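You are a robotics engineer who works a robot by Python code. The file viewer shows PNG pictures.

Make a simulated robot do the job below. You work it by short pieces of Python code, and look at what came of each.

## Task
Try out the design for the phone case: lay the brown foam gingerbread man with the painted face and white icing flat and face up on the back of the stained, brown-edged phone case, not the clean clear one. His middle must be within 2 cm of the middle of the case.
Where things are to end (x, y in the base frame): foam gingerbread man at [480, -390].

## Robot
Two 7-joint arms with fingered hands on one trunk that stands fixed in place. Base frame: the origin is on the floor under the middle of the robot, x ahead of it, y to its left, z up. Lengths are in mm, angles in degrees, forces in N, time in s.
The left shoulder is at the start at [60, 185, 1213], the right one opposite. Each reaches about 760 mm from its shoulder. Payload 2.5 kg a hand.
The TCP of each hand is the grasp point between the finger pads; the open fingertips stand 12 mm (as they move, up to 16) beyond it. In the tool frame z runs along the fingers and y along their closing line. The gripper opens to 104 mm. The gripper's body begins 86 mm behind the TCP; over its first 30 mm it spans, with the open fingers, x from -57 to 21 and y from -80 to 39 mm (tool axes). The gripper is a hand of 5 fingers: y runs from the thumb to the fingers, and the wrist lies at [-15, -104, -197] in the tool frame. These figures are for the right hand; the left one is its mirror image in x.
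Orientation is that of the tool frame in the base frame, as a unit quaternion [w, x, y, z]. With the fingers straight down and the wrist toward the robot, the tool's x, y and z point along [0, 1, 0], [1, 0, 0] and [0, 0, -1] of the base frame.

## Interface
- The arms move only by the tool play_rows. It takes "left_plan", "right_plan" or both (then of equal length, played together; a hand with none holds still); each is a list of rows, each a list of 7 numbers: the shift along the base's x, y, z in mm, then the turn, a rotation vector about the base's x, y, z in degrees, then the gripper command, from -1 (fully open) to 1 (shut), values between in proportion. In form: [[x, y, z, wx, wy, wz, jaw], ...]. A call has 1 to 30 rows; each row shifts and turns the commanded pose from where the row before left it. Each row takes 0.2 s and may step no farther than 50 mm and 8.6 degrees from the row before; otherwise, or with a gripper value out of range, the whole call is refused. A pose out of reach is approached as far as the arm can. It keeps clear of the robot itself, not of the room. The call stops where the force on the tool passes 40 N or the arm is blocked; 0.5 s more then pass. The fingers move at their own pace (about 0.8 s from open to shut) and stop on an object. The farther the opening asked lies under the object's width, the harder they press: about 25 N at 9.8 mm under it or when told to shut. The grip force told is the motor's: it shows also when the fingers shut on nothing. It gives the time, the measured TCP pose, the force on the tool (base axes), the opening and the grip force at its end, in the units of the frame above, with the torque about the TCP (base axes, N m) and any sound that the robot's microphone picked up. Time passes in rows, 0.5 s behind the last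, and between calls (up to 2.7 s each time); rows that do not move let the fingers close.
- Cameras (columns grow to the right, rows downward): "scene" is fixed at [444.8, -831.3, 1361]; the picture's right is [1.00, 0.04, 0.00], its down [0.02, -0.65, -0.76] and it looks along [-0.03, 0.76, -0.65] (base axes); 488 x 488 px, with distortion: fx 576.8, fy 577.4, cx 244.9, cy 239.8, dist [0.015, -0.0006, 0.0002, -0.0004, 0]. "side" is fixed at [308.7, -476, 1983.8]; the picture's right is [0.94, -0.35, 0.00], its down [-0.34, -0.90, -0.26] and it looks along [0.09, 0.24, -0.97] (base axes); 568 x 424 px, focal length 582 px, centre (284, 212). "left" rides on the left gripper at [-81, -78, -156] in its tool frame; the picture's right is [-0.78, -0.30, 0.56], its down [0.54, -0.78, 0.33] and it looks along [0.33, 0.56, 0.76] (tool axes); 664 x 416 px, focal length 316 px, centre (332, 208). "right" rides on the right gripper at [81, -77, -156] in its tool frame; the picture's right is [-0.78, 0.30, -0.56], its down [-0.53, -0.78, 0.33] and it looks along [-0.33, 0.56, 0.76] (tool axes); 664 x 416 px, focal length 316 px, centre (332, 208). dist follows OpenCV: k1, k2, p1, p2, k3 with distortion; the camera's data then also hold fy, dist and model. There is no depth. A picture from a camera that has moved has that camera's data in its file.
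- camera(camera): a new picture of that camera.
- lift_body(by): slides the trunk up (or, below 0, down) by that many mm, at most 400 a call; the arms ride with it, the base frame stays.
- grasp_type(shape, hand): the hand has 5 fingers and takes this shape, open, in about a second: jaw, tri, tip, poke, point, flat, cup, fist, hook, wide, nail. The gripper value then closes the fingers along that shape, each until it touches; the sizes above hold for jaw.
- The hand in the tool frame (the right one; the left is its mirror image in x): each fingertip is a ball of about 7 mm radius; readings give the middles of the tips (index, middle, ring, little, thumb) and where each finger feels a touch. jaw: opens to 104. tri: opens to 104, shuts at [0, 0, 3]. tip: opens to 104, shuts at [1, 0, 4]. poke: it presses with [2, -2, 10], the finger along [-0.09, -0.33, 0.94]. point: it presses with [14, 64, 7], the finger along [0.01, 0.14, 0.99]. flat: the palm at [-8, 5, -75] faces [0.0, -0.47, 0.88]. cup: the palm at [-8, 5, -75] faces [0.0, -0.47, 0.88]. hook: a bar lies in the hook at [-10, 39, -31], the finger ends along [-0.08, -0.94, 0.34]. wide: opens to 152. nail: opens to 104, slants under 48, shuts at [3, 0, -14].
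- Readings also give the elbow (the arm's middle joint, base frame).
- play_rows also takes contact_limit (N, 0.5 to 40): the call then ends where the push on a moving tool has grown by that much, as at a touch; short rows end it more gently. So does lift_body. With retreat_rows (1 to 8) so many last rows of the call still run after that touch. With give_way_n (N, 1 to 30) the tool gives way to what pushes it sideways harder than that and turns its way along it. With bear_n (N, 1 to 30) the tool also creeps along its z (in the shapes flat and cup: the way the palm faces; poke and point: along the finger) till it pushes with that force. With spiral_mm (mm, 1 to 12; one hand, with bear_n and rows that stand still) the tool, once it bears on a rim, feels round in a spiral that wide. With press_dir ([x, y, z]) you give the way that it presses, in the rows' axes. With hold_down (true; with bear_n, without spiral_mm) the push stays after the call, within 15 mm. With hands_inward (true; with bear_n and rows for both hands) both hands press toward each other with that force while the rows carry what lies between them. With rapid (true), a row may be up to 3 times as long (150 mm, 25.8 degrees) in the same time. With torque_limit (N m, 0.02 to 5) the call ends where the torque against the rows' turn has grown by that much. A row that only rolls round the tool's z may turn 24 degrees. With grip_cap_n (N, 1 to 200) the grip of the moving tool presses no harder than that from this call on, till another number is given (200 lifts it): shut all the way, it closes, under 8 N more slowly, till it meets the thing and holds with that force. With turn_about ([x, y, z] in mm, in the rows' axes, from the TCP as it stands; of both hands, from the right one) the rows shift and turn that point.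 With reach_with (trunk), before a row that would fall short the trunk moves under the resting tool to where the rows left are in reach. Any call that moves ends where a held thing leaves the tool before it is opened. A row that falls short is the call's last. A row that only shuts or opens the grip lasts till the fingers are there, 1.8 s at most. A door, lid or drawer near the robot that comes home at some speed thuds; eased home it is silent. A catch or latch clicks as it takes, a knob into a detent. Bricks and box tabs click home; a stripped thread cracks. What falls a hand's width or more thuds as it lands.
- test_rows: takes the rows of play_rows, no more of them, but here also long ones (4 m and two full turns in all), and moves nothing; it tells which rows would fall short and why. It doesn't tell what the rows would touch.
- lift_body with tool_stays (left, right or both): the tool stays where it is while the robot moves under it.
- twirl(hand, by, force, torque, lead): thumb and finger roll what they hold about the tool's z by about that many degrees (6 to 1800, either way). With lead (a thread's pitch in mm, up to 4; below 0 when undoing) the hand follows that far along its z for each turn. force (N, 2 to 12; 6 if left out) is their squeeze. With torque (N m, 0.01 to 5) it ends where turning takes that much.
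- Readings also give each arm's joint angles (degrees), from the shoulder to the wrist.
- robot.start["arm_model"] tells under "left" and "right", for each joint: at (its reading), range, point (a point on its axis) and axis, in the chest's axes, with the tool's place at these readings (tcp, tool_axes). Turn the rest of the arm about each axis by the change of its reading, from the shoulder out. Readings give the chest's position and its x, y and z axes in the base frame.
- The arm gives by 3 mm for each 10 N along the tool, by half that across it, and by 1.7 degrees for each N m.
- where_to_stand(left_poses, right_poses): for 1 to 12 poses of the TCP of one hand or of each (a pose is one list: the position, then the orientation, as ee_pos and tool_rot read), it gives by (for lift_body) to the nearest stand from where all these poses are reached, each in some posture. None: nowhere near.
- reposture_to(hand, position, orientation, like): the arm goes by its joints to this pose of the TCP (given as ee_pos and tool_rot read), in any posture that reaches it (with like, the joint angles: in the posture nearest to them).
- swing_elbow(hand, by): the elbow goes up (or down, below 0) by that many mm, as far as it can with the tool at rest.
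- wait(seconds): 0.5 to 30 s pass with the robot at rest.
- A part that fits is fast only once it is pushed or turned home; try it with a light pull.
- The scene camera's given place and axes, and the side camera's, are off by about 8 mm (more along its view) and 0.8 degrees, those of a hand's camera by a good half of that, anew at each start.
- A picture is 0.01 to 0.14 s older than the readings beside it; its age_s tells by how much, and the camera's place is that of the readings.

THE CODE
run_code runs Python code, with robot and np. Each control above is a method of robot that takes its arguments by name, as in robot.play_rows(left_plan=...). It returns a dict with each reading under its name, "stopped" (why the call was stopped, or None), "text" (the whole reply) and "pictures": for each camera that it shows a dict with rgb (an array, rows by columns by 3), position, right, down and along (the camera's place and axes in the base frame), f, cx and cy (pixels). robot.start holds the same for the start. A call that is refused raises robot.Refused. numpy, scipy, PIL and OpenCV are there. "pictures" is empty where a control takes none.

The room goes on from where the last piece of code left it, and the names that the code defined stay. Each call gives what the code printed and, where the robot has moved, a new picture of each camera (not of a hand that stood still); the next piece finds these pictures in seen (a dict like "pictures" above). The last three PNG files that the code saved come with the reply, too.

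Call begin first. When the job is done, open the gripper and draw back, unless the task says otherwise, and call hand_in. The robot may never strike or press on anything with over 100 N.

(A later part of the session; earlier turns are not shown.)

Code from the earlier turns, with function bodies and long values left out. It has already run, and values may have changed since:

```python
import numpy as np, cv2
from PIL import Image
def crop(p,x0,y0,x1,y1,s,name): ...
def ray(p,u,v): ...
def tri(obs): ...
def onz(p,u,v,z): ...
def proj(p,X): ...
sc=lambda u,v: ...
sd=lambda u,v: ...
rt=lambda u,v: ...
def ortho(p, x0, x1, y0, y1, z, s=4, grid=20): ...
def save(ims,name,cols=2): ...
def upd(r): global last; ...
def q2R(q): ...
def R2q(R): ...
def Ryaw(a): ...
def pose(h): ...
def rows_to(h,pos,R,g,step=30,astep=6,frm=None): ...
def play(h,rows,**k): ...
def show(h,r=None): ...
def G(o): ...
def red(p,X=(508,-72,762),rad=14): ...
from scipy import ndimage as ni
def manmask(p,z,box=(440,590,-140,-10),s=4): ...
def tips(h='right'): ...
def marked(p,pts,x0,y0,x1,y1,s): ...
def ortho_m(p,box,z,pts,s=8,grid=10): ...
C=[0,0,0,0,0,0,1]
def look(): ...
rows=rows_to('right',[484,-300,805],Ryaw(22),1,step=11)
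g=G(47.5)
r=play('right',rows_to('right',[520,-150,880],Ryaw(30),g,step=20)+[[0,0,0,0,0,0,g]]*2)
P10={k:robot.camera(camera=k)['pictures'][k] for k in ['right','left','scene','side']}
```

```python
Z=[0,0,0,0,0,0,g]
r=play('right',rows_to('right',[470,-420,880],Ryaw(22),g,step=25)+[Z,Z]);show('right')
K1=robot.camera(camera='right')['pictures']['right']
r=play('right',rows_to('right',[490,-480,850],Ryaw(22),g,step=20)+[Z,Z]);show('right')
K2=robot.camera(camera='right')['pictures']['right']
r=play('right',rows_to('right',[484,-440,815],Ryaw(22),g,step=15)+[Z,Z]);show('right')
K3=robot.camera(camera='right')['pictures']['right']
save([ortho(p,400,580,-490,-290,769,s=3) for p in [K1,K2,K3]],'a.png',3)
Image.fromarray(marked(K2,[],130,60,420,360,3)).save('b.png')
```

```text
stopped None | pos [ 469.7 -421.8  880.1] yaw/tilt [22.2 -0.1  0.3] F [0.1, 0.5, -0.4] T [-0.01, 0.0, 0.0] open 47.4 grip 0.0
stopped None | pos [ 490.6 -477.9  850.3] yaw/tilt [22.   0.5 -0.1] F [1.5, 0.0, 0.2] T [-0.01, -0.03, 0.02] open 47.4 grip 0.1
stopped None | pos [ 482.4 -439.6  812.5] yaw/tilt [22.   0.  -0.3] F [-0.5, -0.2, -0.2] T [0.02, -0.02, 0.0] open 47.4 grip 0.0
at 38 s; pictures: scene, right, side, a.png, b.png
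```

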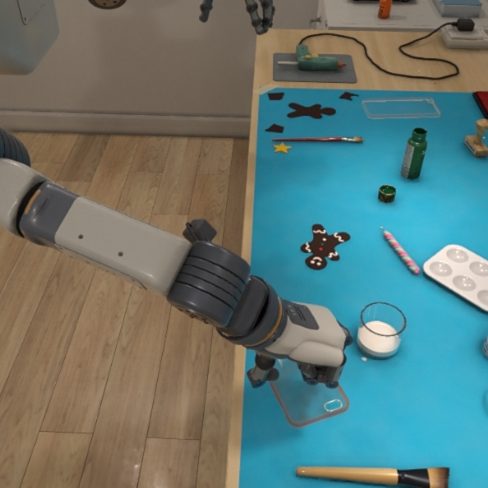

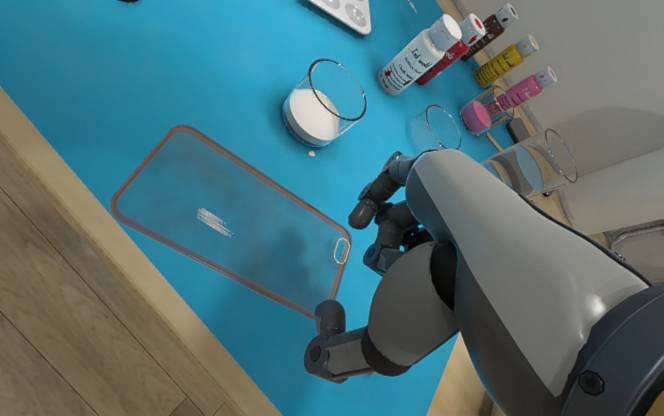

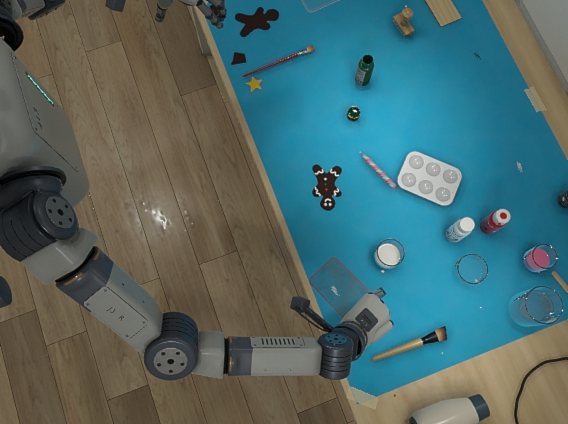

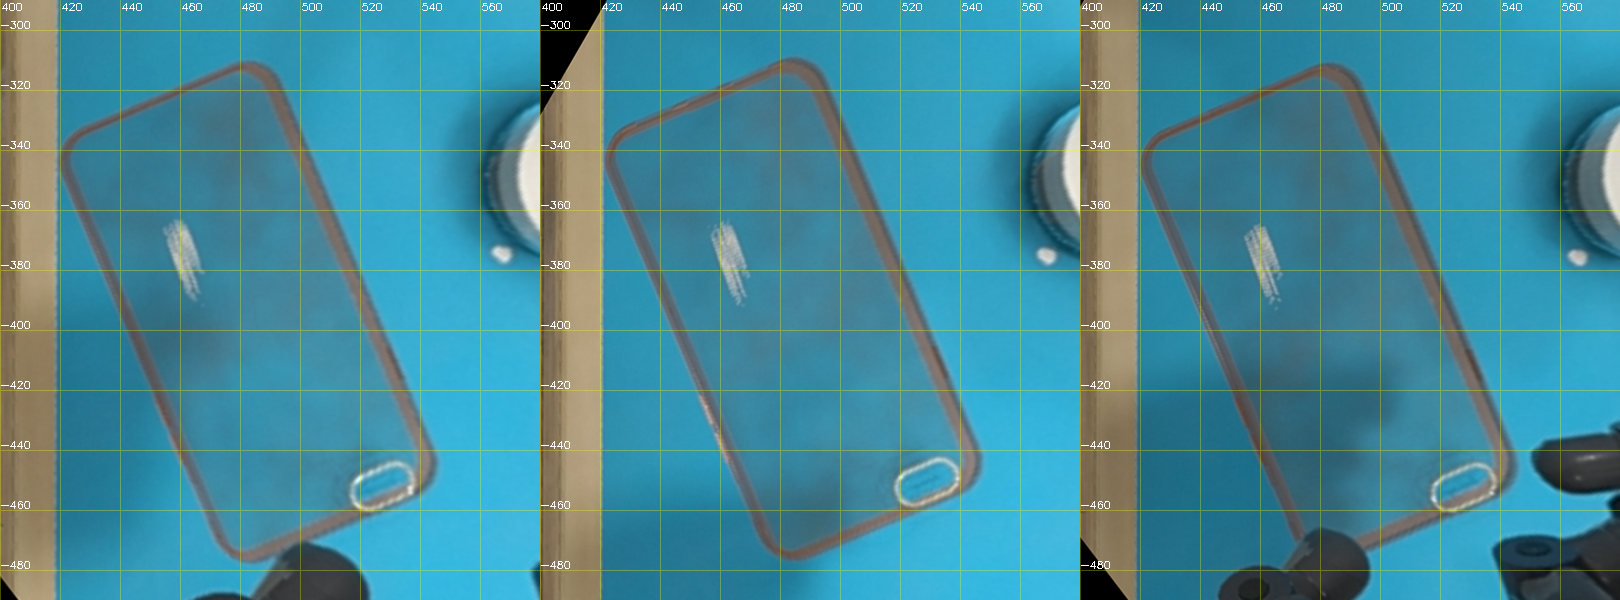

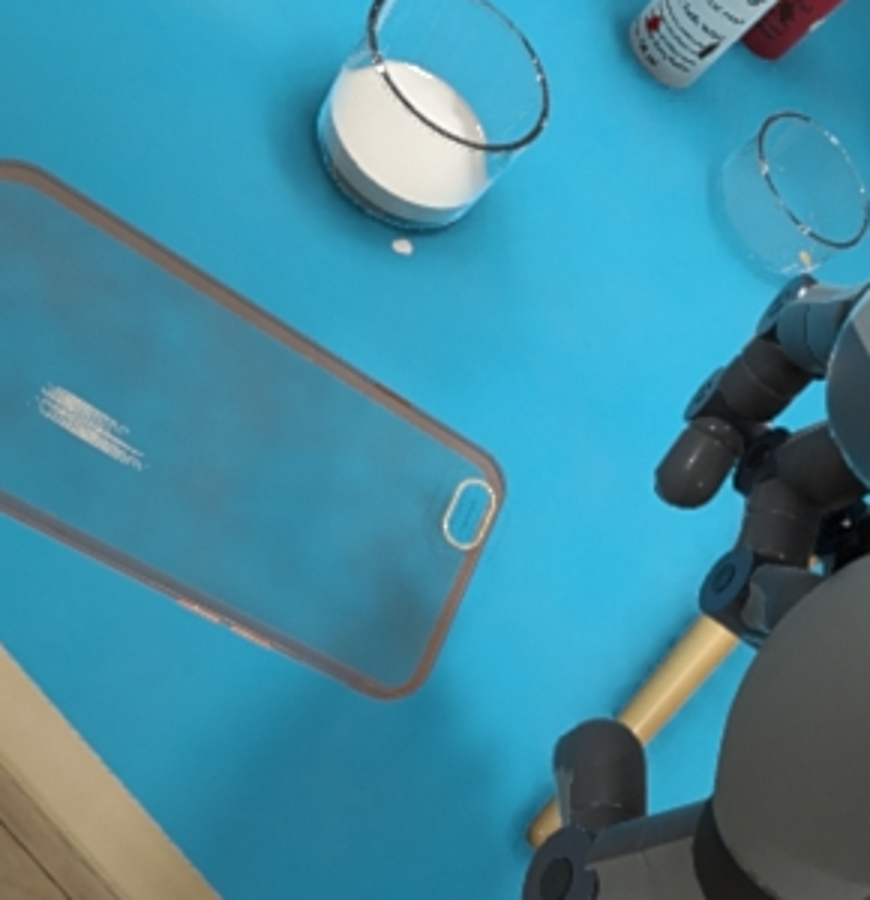

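```python
r=play('right',rows_to('right',[481,-390,776],Ryaw(22),g,step=10)+[Z,Z]);show('right')
r=play('right',[[0,0,-1,0,0,0,g]]*22,contact_limit=2.2);show('right');print(r.get('right_touch'),tips())
K4=robot.camera(camera='right')['pictures']['right']
K4s=robot.camera(camera='scene')['pictures']['scene']
r=play('right',[[0,0,10,0,0,0,g]]*3+[[0,0,20,0,0,0,g]]*3+[Z]);show('right')
Image.fromarray(K4['rgb']).save('a.png');Image.fromarray(marked(K4s,[],220,270,430,450,4)).save('b.png')
```

```text
stopped None | pos [ 482.6 -392.2  777.3] yaw/tilt [22.  -0.   0.3] F [0.1, -0.5, -0.2] T [-0.01, 0.04, 0.0] open 47.4 grip 0.1
stopped stopped in row 17 (right hand): the force on the tool changed by as much as was asked; the commanded pose now lies on the row's line, as far along as the tool got | pos [ 480.9 -389.8  764.9] yaw/tilt [22.   0.   0.2] F [0.5, 0.3, 0.6] T [-0.03, -0.01, -0.04] open 47.4 grip 0.0
[None, None, None, None, [-3.4, -25.3, -5.7]] (array([ 509.7, -377.6,  778.9]), array([ 451. , -400.5,  778.9]))
stopped None | pos [ 479.8 -390.9  853.6] yaw/tilt [22.   0.1  0.2] F [-0.6, 0.2, -0.3] T [0.02, 0.0, 0.0] open 47.4 grip 0.1
at 46 s; pictures: scene, right, side, a.png, b.png
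```

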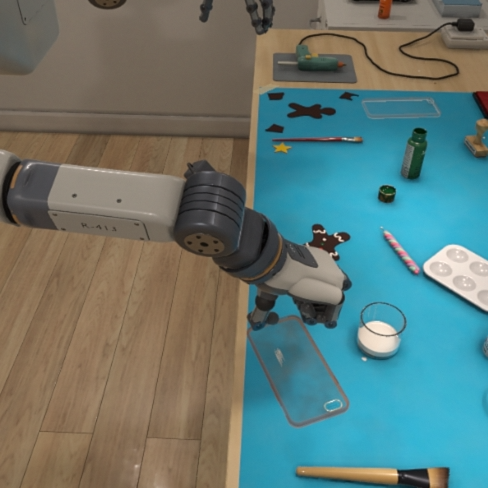

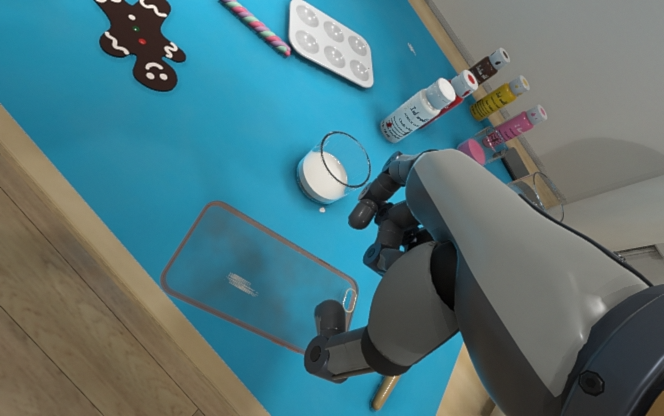

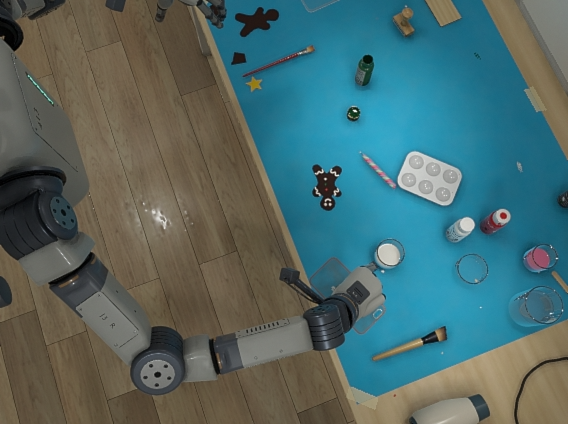

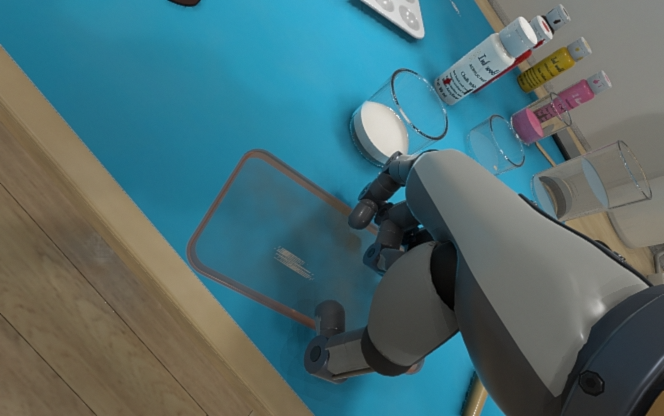

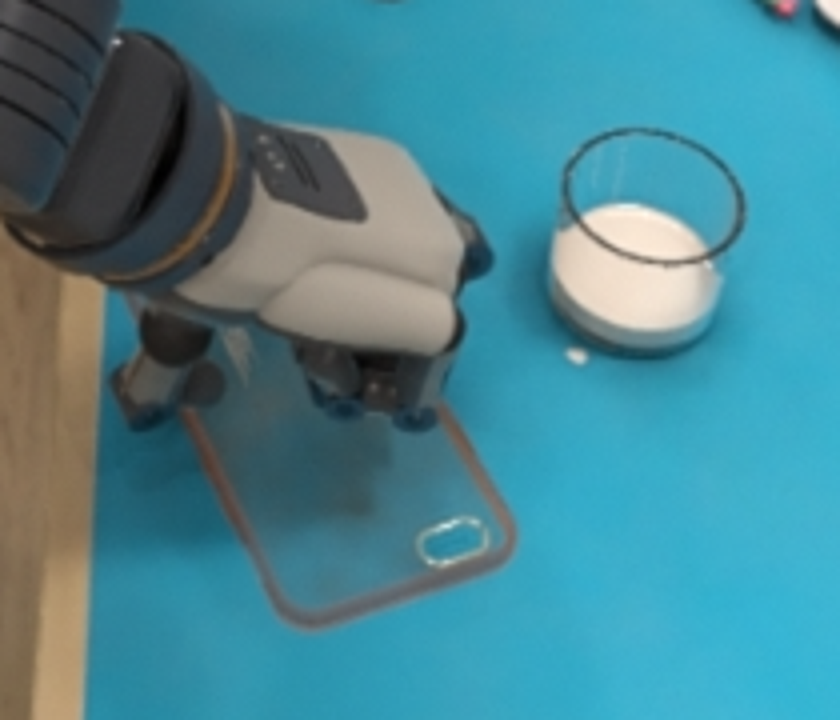

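```python
def waist(p,z,c0,ang,box):
    im=ortho(p,*box,z,s=4,grid=0).astype(int)
    m=((im[...,2]-im[...,0])<40)
    m=ni.binary_fill_holes(m)
    L,n=ni.label(m); m=L==L[int((box[3]-c0[1])*4),int((c0[0]-box[0])*4)]
    yy,xx=np.nonzero(m);c=np.array([box[0]+xx.mean()/4,box[3]-yy.mean()/4])
    cs=cv2.findContours(m.astype(np.uint8),cv2.RETR_EXTERNAL,cv2.CHAIN_APPROX_NONE)[0]
    Cc=max(cs,key=len)[:,0];Cc=np.c_[box[0]+Cc[:,0]/4,box[3]-Cc[:,1]/4]
    u=np.array([np.cos(np.radians(ang)),np.sin(np.radians(ang))])
    A=Cc[np.linalg.norm(Cc-(np.array(c0)+18*u),axis=1)<10];B=Cc[np.linalg.norm(Cc-(np.array(c0)-18*u),axis=1)<10]
    D=np.linalg.norm(A[:,None]-B[None],axis=2);i,j=np.unravel_index(D.argmin(),D.shape)
    print('centroid',c,'area',m.sum()/16,'waist',A[i],B[j],round(D.min(),1),'mid',(A[i]+B[j])/2,'ang',round(np.degrees(np.arctan2(*(A[i]-B[j])[::-1])),1))
    return c,(A[i]+B[j])/2
waist(P10['right'],762,(536,-146.5),-20,(450,600,-230,-80))
rows=rows_to('right',[500,-250,860],Ryaw(0),g,step=25)
rows2=rows_to('right',[536,-147,830],Ryaw(-21),g,step=20,frm=(np.array([500,-250,860.]),Ryaw(0)))
tt=robot.test_rows(right_plan=rows+rows2+[[0,0,-78,0,0,0,g],[-30,-100,0,0,0,42,g],[-25,-140,15,0,0,0,g]]);print(tt['text'])
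if 'every row is in reach' in tt['text']:
    r=play('right',rows+rows2+[Z,Z]);show('right');print(r['right_joint angles'],r['right_elbow'])
    Q1=robot.camera(camera='right')['pictures']['right']
    Image.fromarray(ortho(Q1,470,600,-220,-90,762,s=7,grid=10)).save('a.png')
```

```text
centroid [ 535.  -152.9] area 4176.375 waist [ 552.5 -154.2] [ 519.2 -139.8] 36.3 mid [ 535.9 -147. ] ang -23.6
every row is in reach
right fingertips at the last pose, as now bent (base frame): [[512.0, -375.0, 781.0], [483.0, -397.0, 814.0], [485.0, -413.0, 822.0], [488.0, -423.0, 829.0], [454.0, -397.0, 781.0]]
stopped None | pos [ 538.3 -148.3  830.6] yaw/tilt [-21.1  -0.2  -0.4] F [0.0, -0.4, -0.7] T [-0.02, 0.01, 0.01] open 47.4 grip 0.2
[29.5, 14.5, -32.1, 83.4, -1.7, -77.6, 50.6] [204.2, -244.4, 991.1]
at 49 s; pictures: scene, right, side, a.png
```

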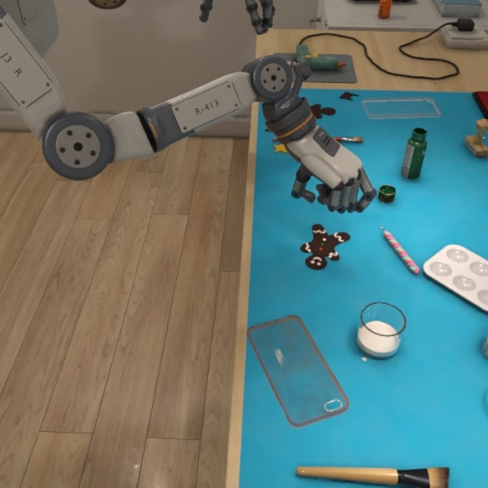

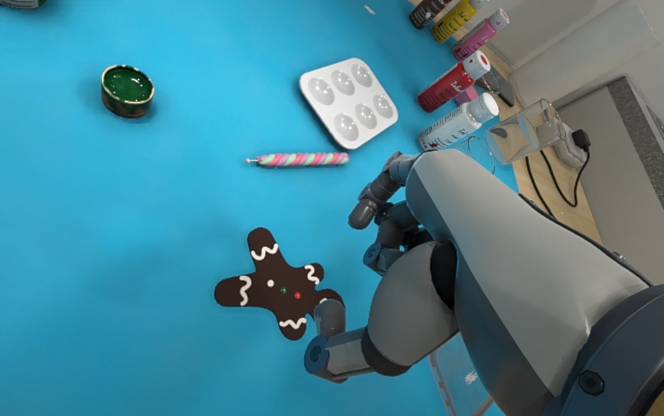

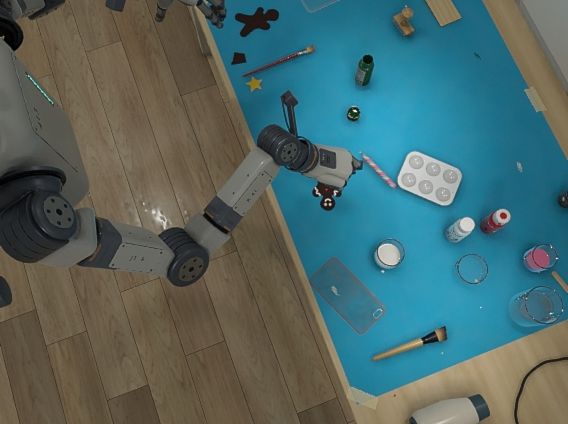

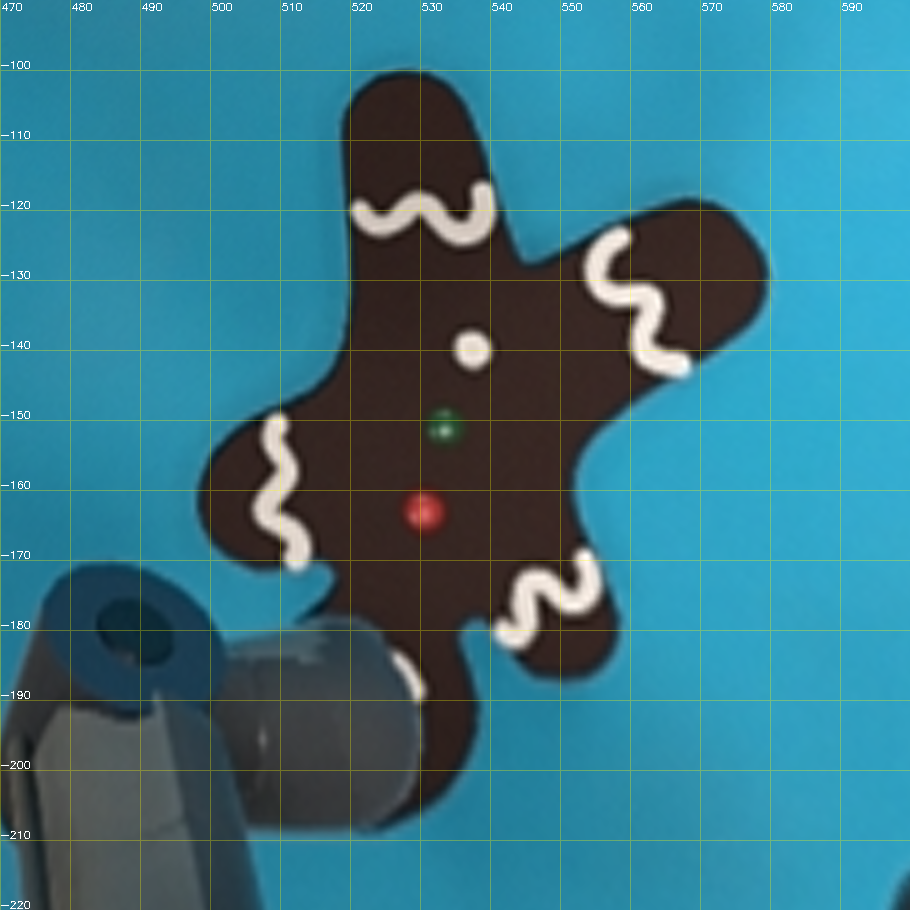

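```python
def settle(target,R,g,tol=1.0,n=3):
    for i in range(n):
        p,Rc=pose('right');d=np.array(target,float)-p
        w=(R*Rc.inv()).as_rotvec(degrees=True)
        if np.linalg.norm(d)<tol: break
        play('right',[[*map(float,d*0.7),*map(float,w*0.5),g],[0,0,0,0,0,0,g],[0,0,0,0,0,0,g]])
    show('right')
r=play('right',rows_to('right',[535.5,-149.4,768],Ryaw(-23),g,step=12)+[Z,Z]);show('right')
settle([535,-149.4,760],Ryaw(-23),g,tol=1.3)
r=play('right',[[0,0,-1,0,0,0,g]]*14,contact_limit=2.5);show('right')
r=play('right',[Z]*6,bear_n=3);show('right');print(r.get('right_touch'),r['right_fingertips'],tips())
def look():
    Q={k:robot.camera(camera=k)['pictures'][k] for k in ['right','scene']}
    a,b=tips();pts=[(a,(255,0,0)),(b,(255,0,0))]
    Image.fromarray(marked(Q['right'],pts,220,170,420,390,4)).save('a.png')
    u,v=proj(Q['scene'],(a+b)/2).astype(int)
    Image.fromarray(marked(Q['scene'],[],u-70,v-70,u+70,min(488,v+60),6)).save('b.png')
    return Q
Q2=look()
```

```text
stopped None | pos [ 534.4 -148.6  766.6] yaw/tilt [-23.1   0.1   0.2] F [0.8, 0.1, 0.2] T [0.0, -0.03, 0.0] open 47.4 grip 0.0
stopped None | pos [ 535.7 -149.1  759.6] yaw/tilt [-23.1   0.1   0.2] F [0.6, 0.0, 0.5] T [0.0, 0.03, 0.0] open 47.4 grip 0.0
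stopped stopped in row 11 (right hand): the force on the tool changed by as much as was asked; the commanded pose now lies on the row's line, as far along as the tool got | pos [ 535.9 -147.2  753.9] yaw/tilt [-23.1   0.1   0.2] F [-0.6, -0.5, 1.4] T [0.0, 0.01, 0.02] open 47.2 grip 0.1
stopped None | pos [ 536.  -147.2  753.8] yaw/tilt [-23.1  -0.    0.2] F [-0.8, -0.9, 3.4] T [0.03, 0.05, 0.04] open 47.4 grip 0.0
[[4.0, 28.6, -6.4], None, None, None, [-1.9, -26.7, -5.7]] [[0.5, 31.3, -14.0], [-9.1, -3.8, -47.5], [-25.2, -7.2, -55.4], [-35.8, -7.9, -62.2], [1.3, -31.7, -14.0]] (array([ 565. , -159.1,  767.8]), array([ 507.3, -133.6,  767.8]))
at 56 s; pictures: scene, right, side, a.png, b.png
```

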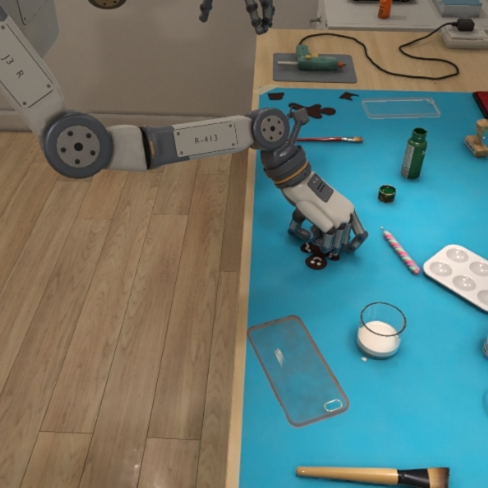

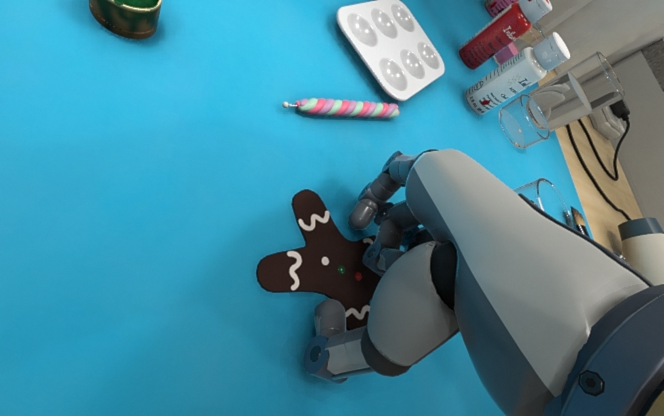

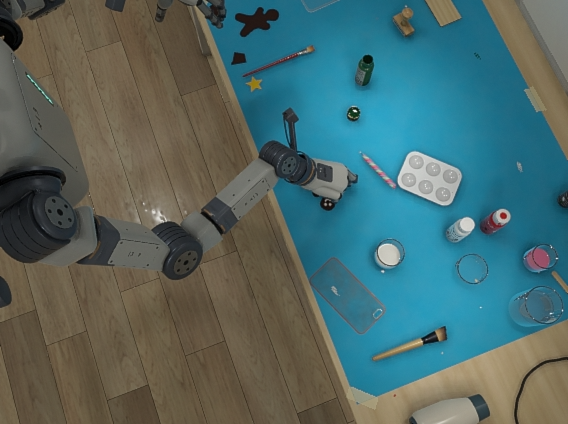

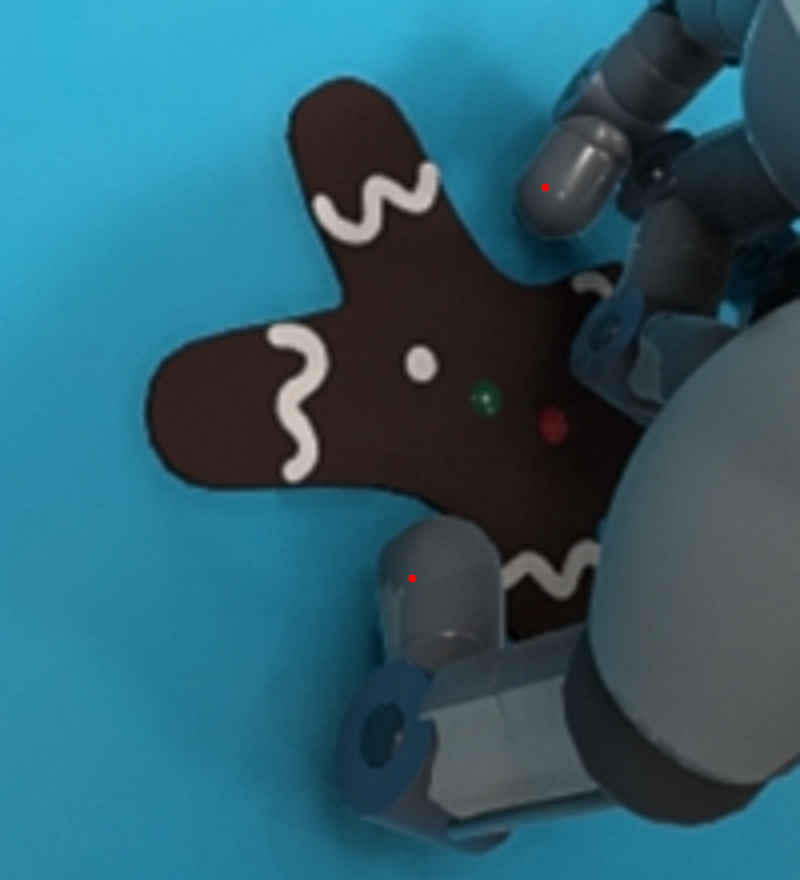

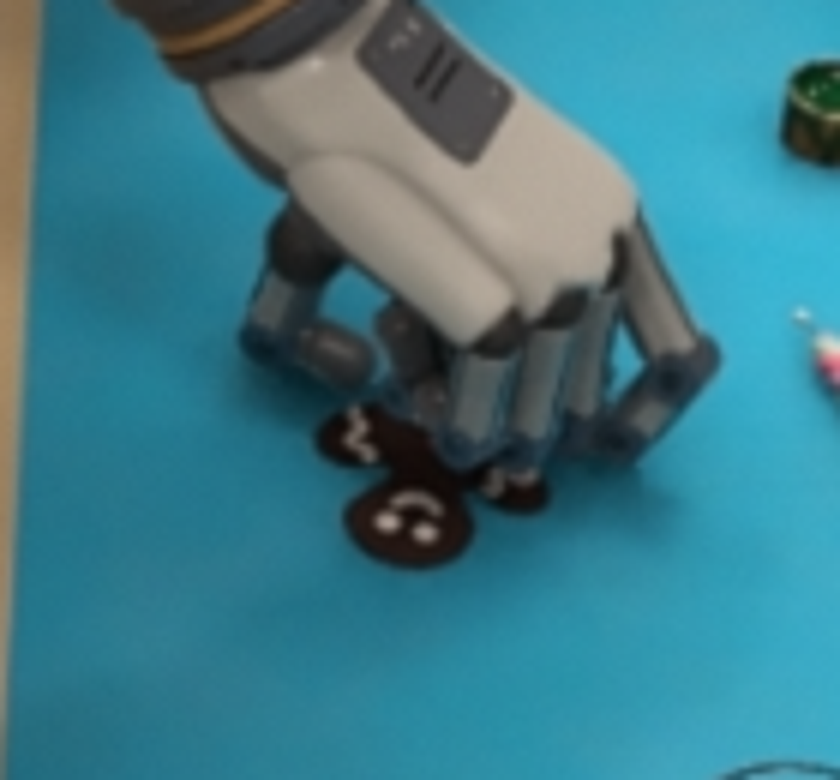

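```python
r=play('right',[C]*6,bear_n=3,grip_cap_n=3);show('right');print(r.get('right_touch'),r['right_fingertips'])
def blobs(p):
    im=p['rgb'].astype(float)
    sub=im[180:330,250:368]
    m=(sub.min(2)>110)&(sub[...,0]>sub[...,2]-10)
    L,n=ni.label(m);out=[]
    for i in range(1,n+1):
        a=(L==i)
        if a.sum()>20:
            w=ni.binary_dilation(a)*np.clip(sub[...,0]-60,0,None)
            cy,cx=ni.center_of_mass(w);out.append((round(cx+250,2),round(cy+180,2),int(a.sum())))
    return [tuple(map(float,o)) for o in out]
print('before',blobs(Q2['right']))
print('shut',blobs(robot.camera(camera='right')['pictures']['right']))
r=play('right',[[0,0,2,0,0,0,1]]*3+[C,C]);show('right');print(r.get('right_touch'),r['right_fingertips'])
print('up',blobs(robot.camera(camera='right')['pictures']['right']))
r=upd(robot.wait(seconds=3));show('right');print(r.get('right_touch'))
Q3=look();print('wait',blobs(Q3['right']))
```

```text
stopped None | pos [ 534.4 -149.2  753.8] yaw/tilt [-23.1  -0.    0.2] F [-1.3, 0.5, 4.9] T [0.05, -0.03, 0.01] open 33.3 grip 3.1
[[5.3, 19.1, -6.9], None, None, None, [1.3, -21.0, -7.2]] [[2.2, 23.7, -13.9], [-9.1, -3.3, -52.9], [-24.7, -6.1, -60.2], [-36.2, -7.5, -65.9], [0.9, -25.9, -15.0]]
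before [(313.97, 220.78, 218.0), (294.48, 268.15, 266.0), (324.75, 260.5, 48.0)]
shut [(313.94, 219.96, 214.0), (295.01, 266.91, 255.0), (325.17, 259.45, 47.0)]
stopped None | pos [ 535.7 -148.   757.1] yaw/tilt [-23.1   0.1   0.2] F [1.3, -0.5, 0.4] T [0.01, -0.01, 0.03] open 32.9 grip 2.4
[[4.3, 20.7, -6.2], None, None, None, [-1.1, -20.4, -7.4]] [[2.6, 23.5, -13.1], [-9.1, -3.3, -52.9], [-24.7, -6.1, -60.2], [-36.2, -7.5, -65.9], [1.6, -25.5, -14.1]]
up [(313.78, 219.6, 214.0), (359.45, 220.29, 26.0), (294.83, 266.09, 264.0), (324.87, 258.94, 46.0)]
stopped None | pos [ 535.8 -147.8  757.2] yaw/tilt [-23.1   0.1   0.2] F [-0.2, -1.2, -0.1] T [0.0, -0.02, -0.03] open 32.9 grip 3.1
[[3.7, 20.8, -5.6], None, None, None, [-0.1, -19.6, -7.1]]
wait [(313.76, 219.61, 204.0), (359.41, 220.36, 22.0), (294.83, 266.1, 258.0), (324.86, 258.94, 45.0)]
at 62 s; pictures: scene, right, side, a.png, b.png
```

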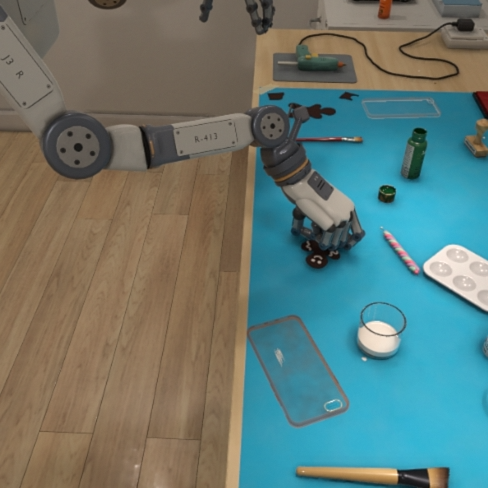

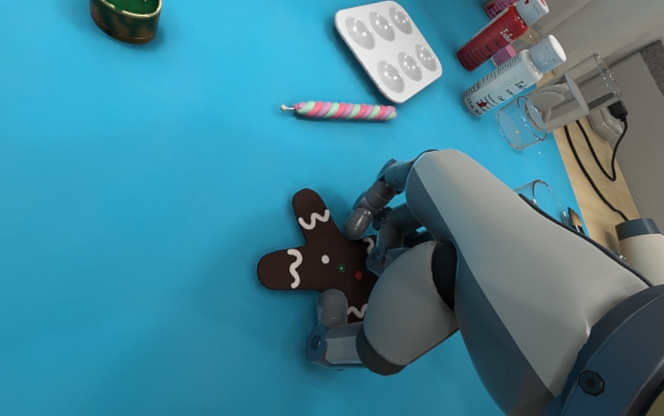

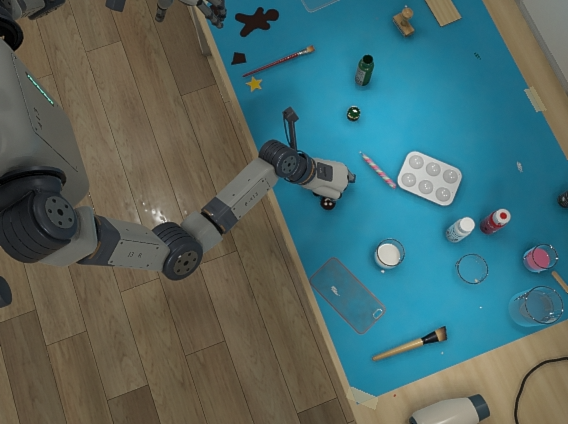

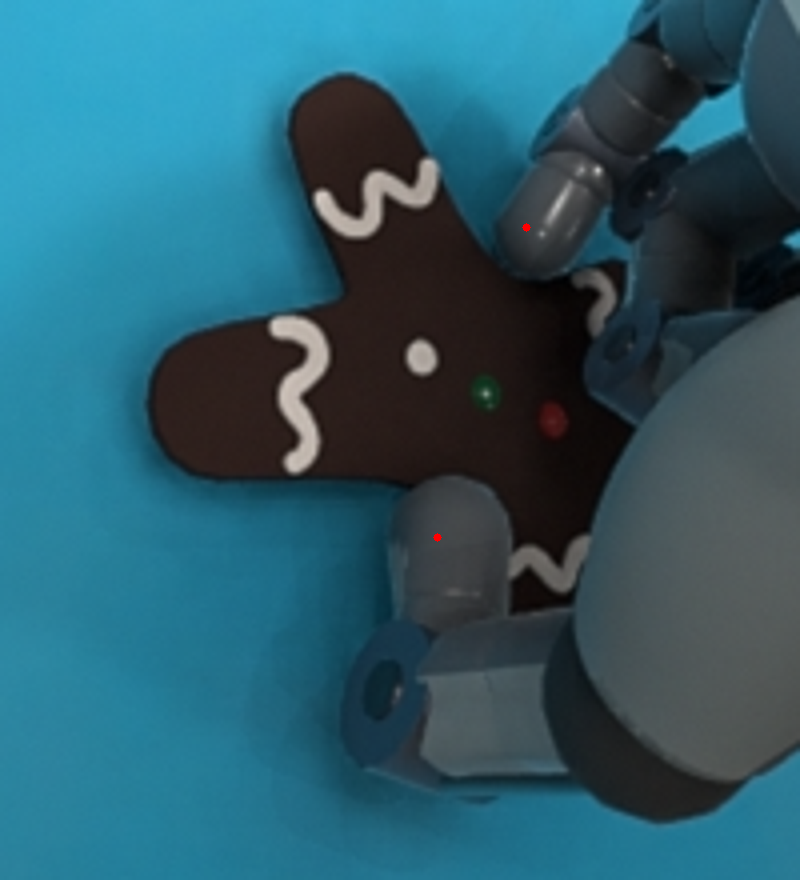

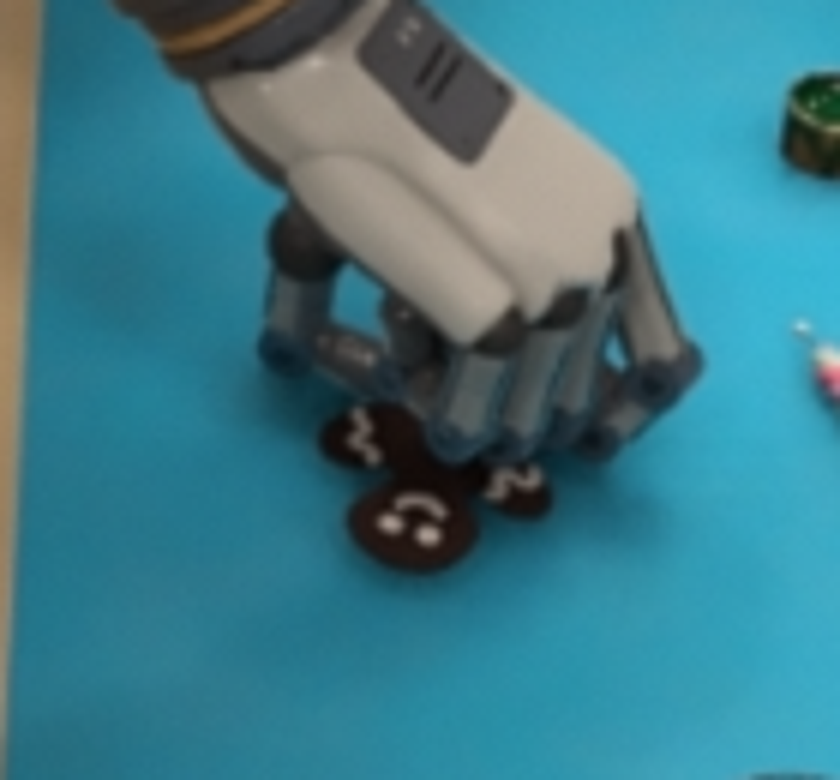

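```python
def smooth_rows(pos,R,g,n):
    p0,Rc=pose('right');d=np.array(pos,float)-p0;w=(R*Rc.inv()).as_rotvec(degrees=True)
    t=np.linspace(0,1,n+1);s=np.diff(t*t*(3-2*t))
    return [[*map(float,d*k),*map(float,w*k),g] for k in s]
def chk(r):
    show('right',r);b=blobs(robot.camera(camera='right')['pictures']['right']);print(r.get('right_touch'),b)
    return r['stopped'] is None and r['right_opening']>30
r=play('right',smooth_rows([513,-187,759],Ryaw(-2),1,18))
if chk(r):
    r=play('right',smooth_rows([490,-228,759],Ryaw(19.6),1,18));chk(r)
Q4=look()
```

```text
stopped None | pos [ 512.1 -186.6  759.5] yaw/tilt [-1.9 -0.2 -0.2] F [-0.5, 0.4, -0.3] T [0.01, -0.03, -0.01] open 33.1 grip 2.5
[[4.5, 19.7, -7.5], None, None, None, [2.3, -21.4, -6.6]] [(313.74, 219.5, 213.0), (294.38, 265.97, 249.0), (324.54, 259.13, 43.0)]
stopped None | pos [ 489.9 -230.8  760.1] yaw/tilt [19.7 -0.1  0.1] F [0.9, 0.1, -0.4] T [0.02, -0.04, 0.0] open 33.1 grip 3.1
[[3.2, 19.5, -6.7], None, None, None, [2.7, -21.1, -7.1]] [(313.67, 219.59, 205.0), (294.35, 266.11, 223.0), (324.5, 259.14, 41.0), (357.71, 310.79, 107.0)]
at 69 s; pictures: scene, right, side, a.png, b.png
```

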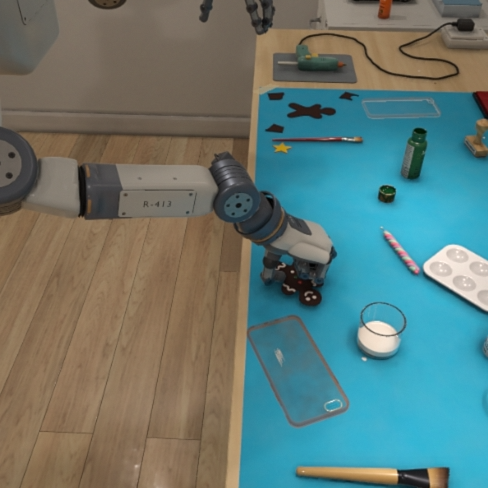

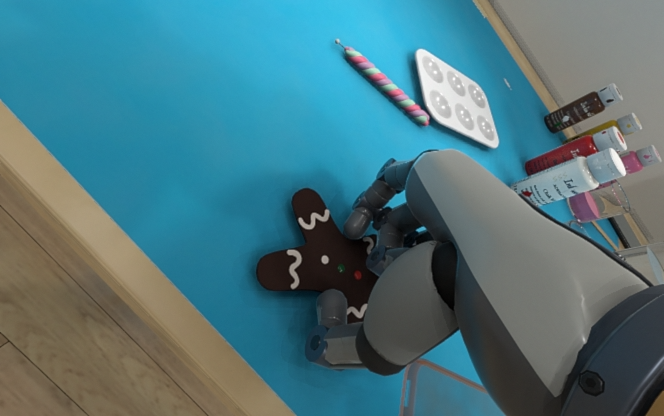

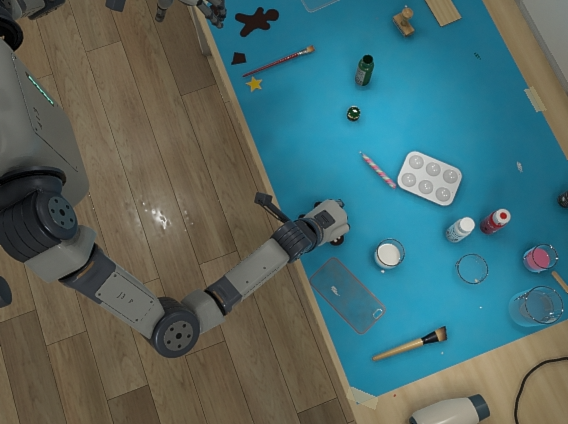

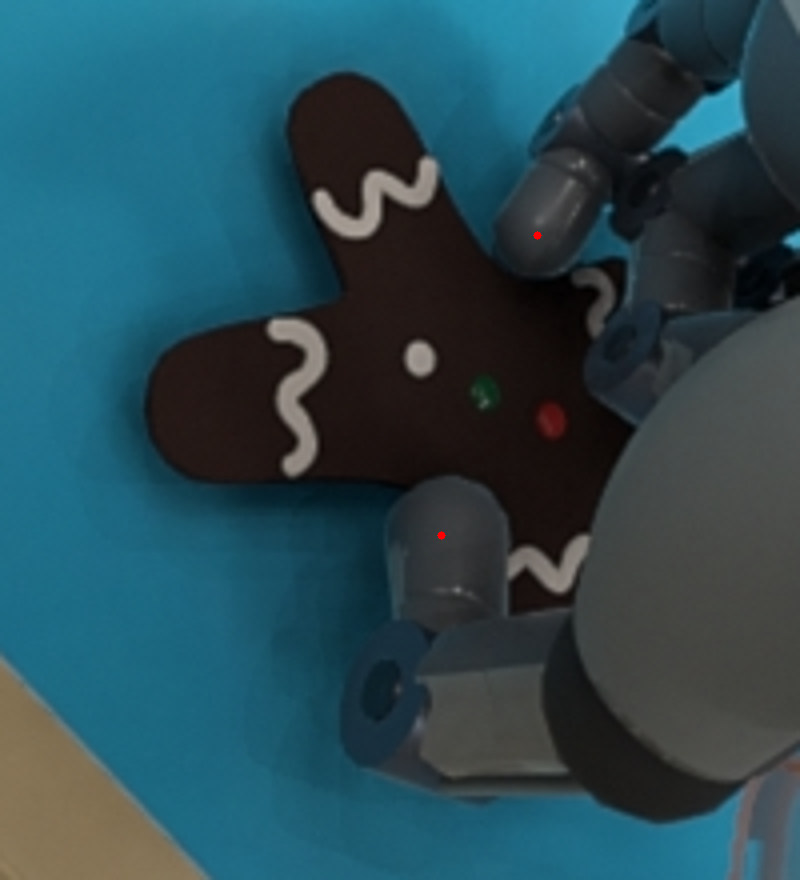

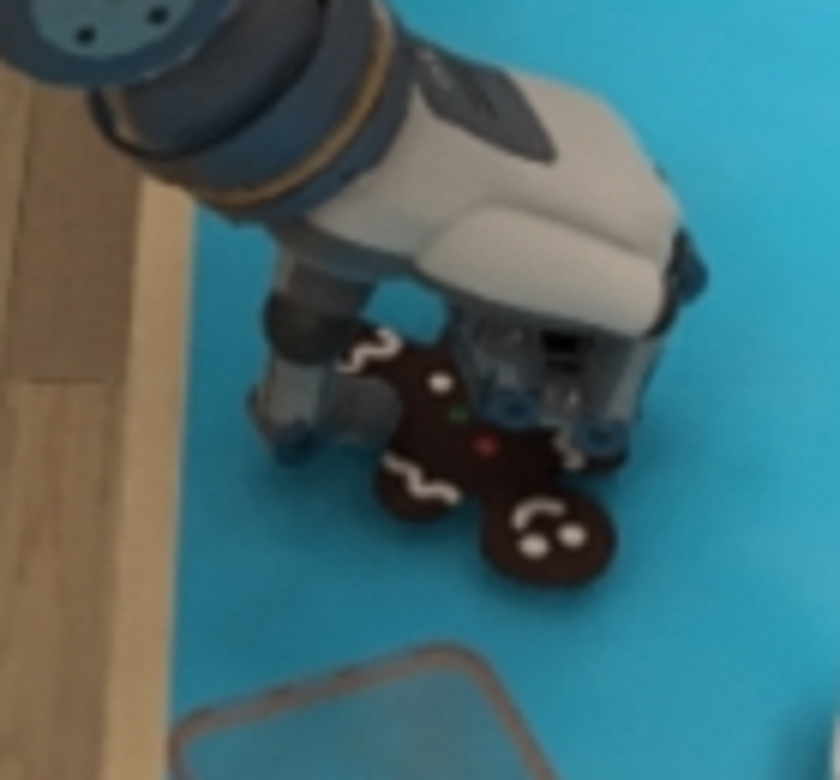

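```python
r=play('right',smooth_rows([490,-231,772.5],Ryaw(19.6),1,8))
if chk(r) and r['right_ee_pos'][2]>770:
    r=play('right',smooth_rows([479,-384,772],Ryaw(19.6),1,30));chk(r)
Q5=look()
Image.fromarray(ortho(Q5['right'],410,560,-480,-300,776,s=5,grid=20)).save('c.png')
```

```text
stopped None | pos [ 491.7 -229.2  770.8] yaw/tilt [19.7  0.   0.2] F [0.1, 0.2, 0.2] T [-0.03, 0.0, 0.0] open 33.0 grip 3.0
[[4.0, 20.0, -6.5], None, None, None, [1.0, -21.8, -6.7]] [(313.91, 219.63, 197.0), (294.55, 265.81, 215.0), (324.73, 259.09, 42.0), (359.36, 311.06, 86.0)]
stopped None | pos [ 478.  -384.6  772.6] yaw/tilt [19.8 -0.1 -0.2] F [0.0, 0.5, -0.2] T [0.02, -0.01, -0.06] open 33.0 grip 2.7
[[3.8, 20.5, -7.0], None, None, None, [0.1, -21.2, -7.0]] [(313.29, 219.3, 188.0), (294.5, 265.78, 207.0), (324.73, 259.07, 39.0), (361.96, 310.81, 39.0)]
at 77 s; pictures: scene, right, side, a.png, b.png, c.png
```

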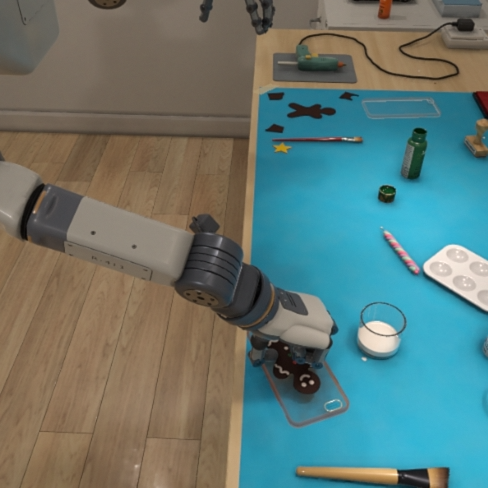

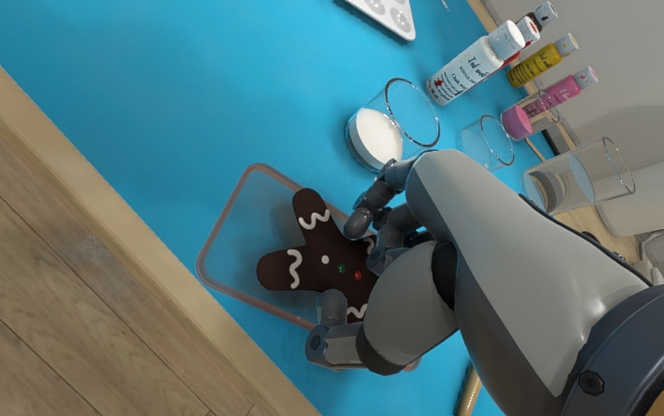

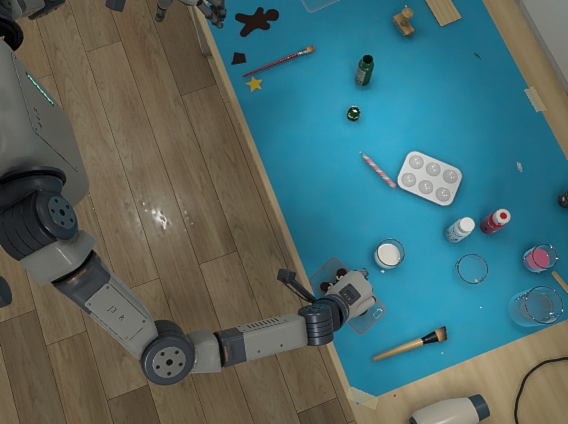

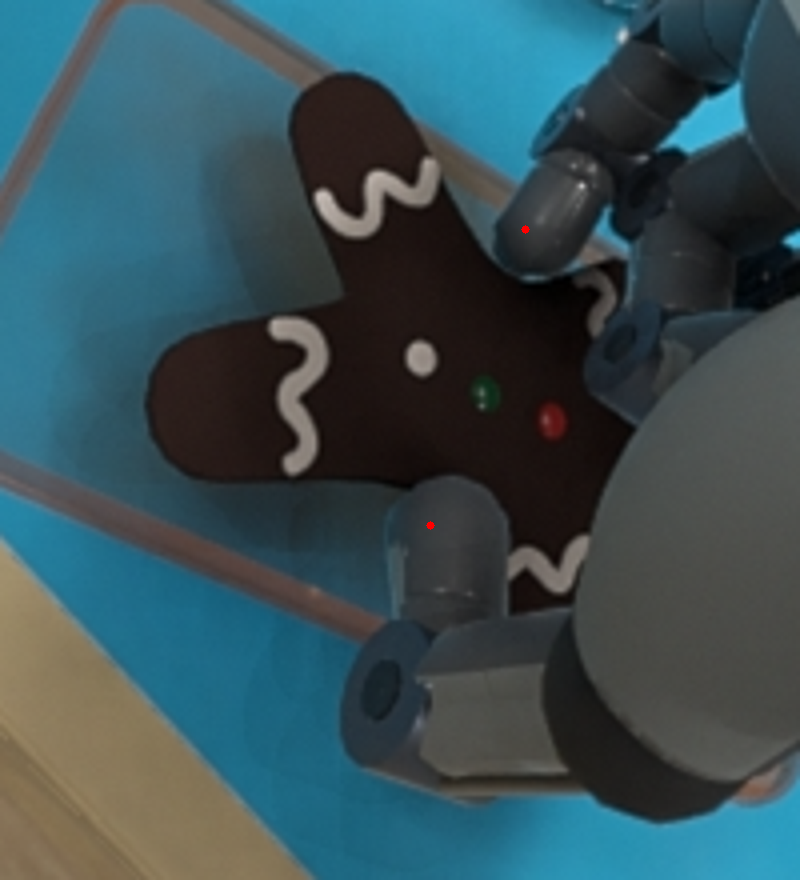

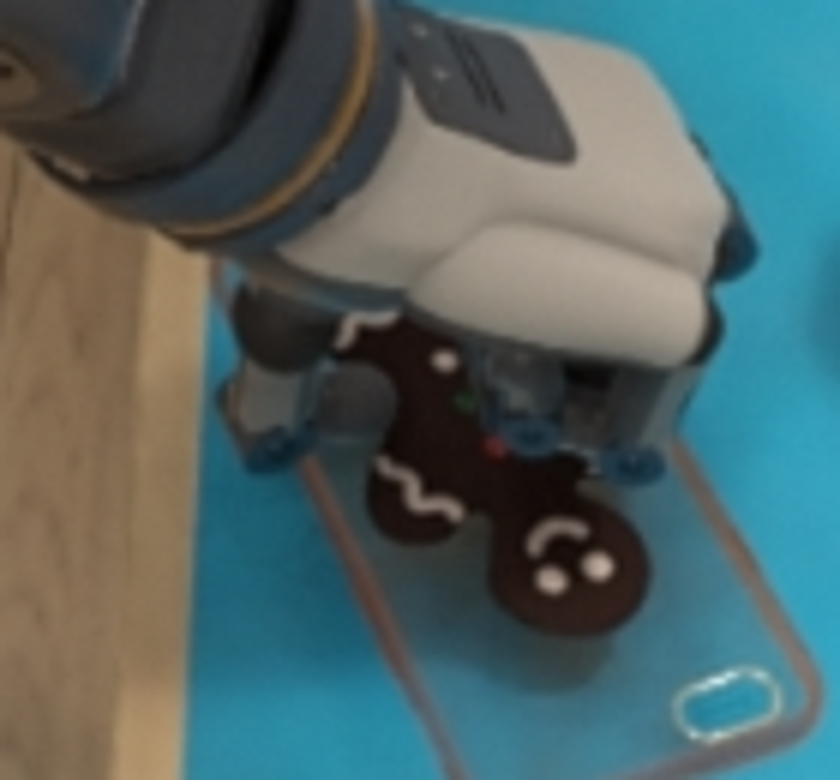

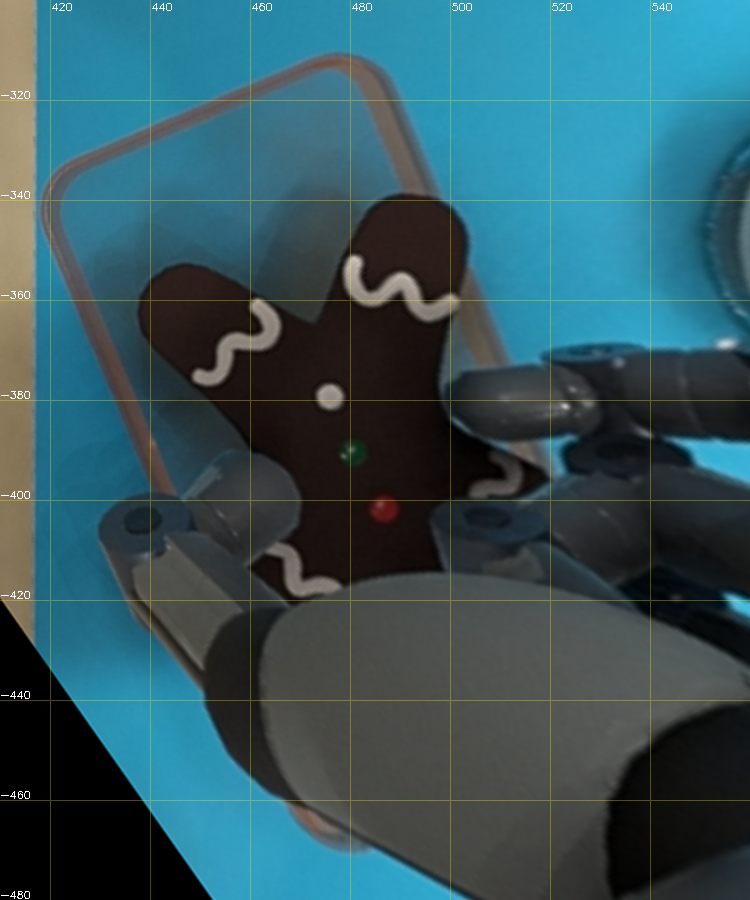

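```python
r=play('right',[[0.15,0,-0.8,0,0,0,1]]*14,contact_limit=2);chk(r)
if r['right_ee_pos'][2]<767:
    go=G(46)
    r=play('right',[[0,0,0,0,0,0,go]]*4);show('right');print(r.get('right_touch'))
Q6=look()
```

```text
stopped stopped in row 14 (right hand): the force on the tool changed by as much as was asked; the commanded pose now lies on the row's line, as far along as the tool got | pos [ 479.  -384.6  763.1] yaw/tilt [19.8 -0.1 -0.2] F [-0.6, 1.1, 0.3] T [0.01, -0.02, 0.02] open 33.1 grip 3.4
[[2.6, 19.8, -7.0], None, None, None, [0.2, -21.1, -7.0]] [(313.44, 219.21, 185.0), (294.61, 265.57, 213.0), (324.82, 258.97, 40.0), (360.63, 310.9, 60.0)]
stopped None | pos [ 479.1 -384.7  763.3] yaw/tilt [19.8 -0.1 -0.2] F [0.5, 0.0, 0.6] T [0.04, 0.01, 0.01] open 45.7 grip 0.1
[[4.8, 27.4, -5.8], None, None, None, None]
at 82 s; pictures: scene, right, side, a.png, b.png
```

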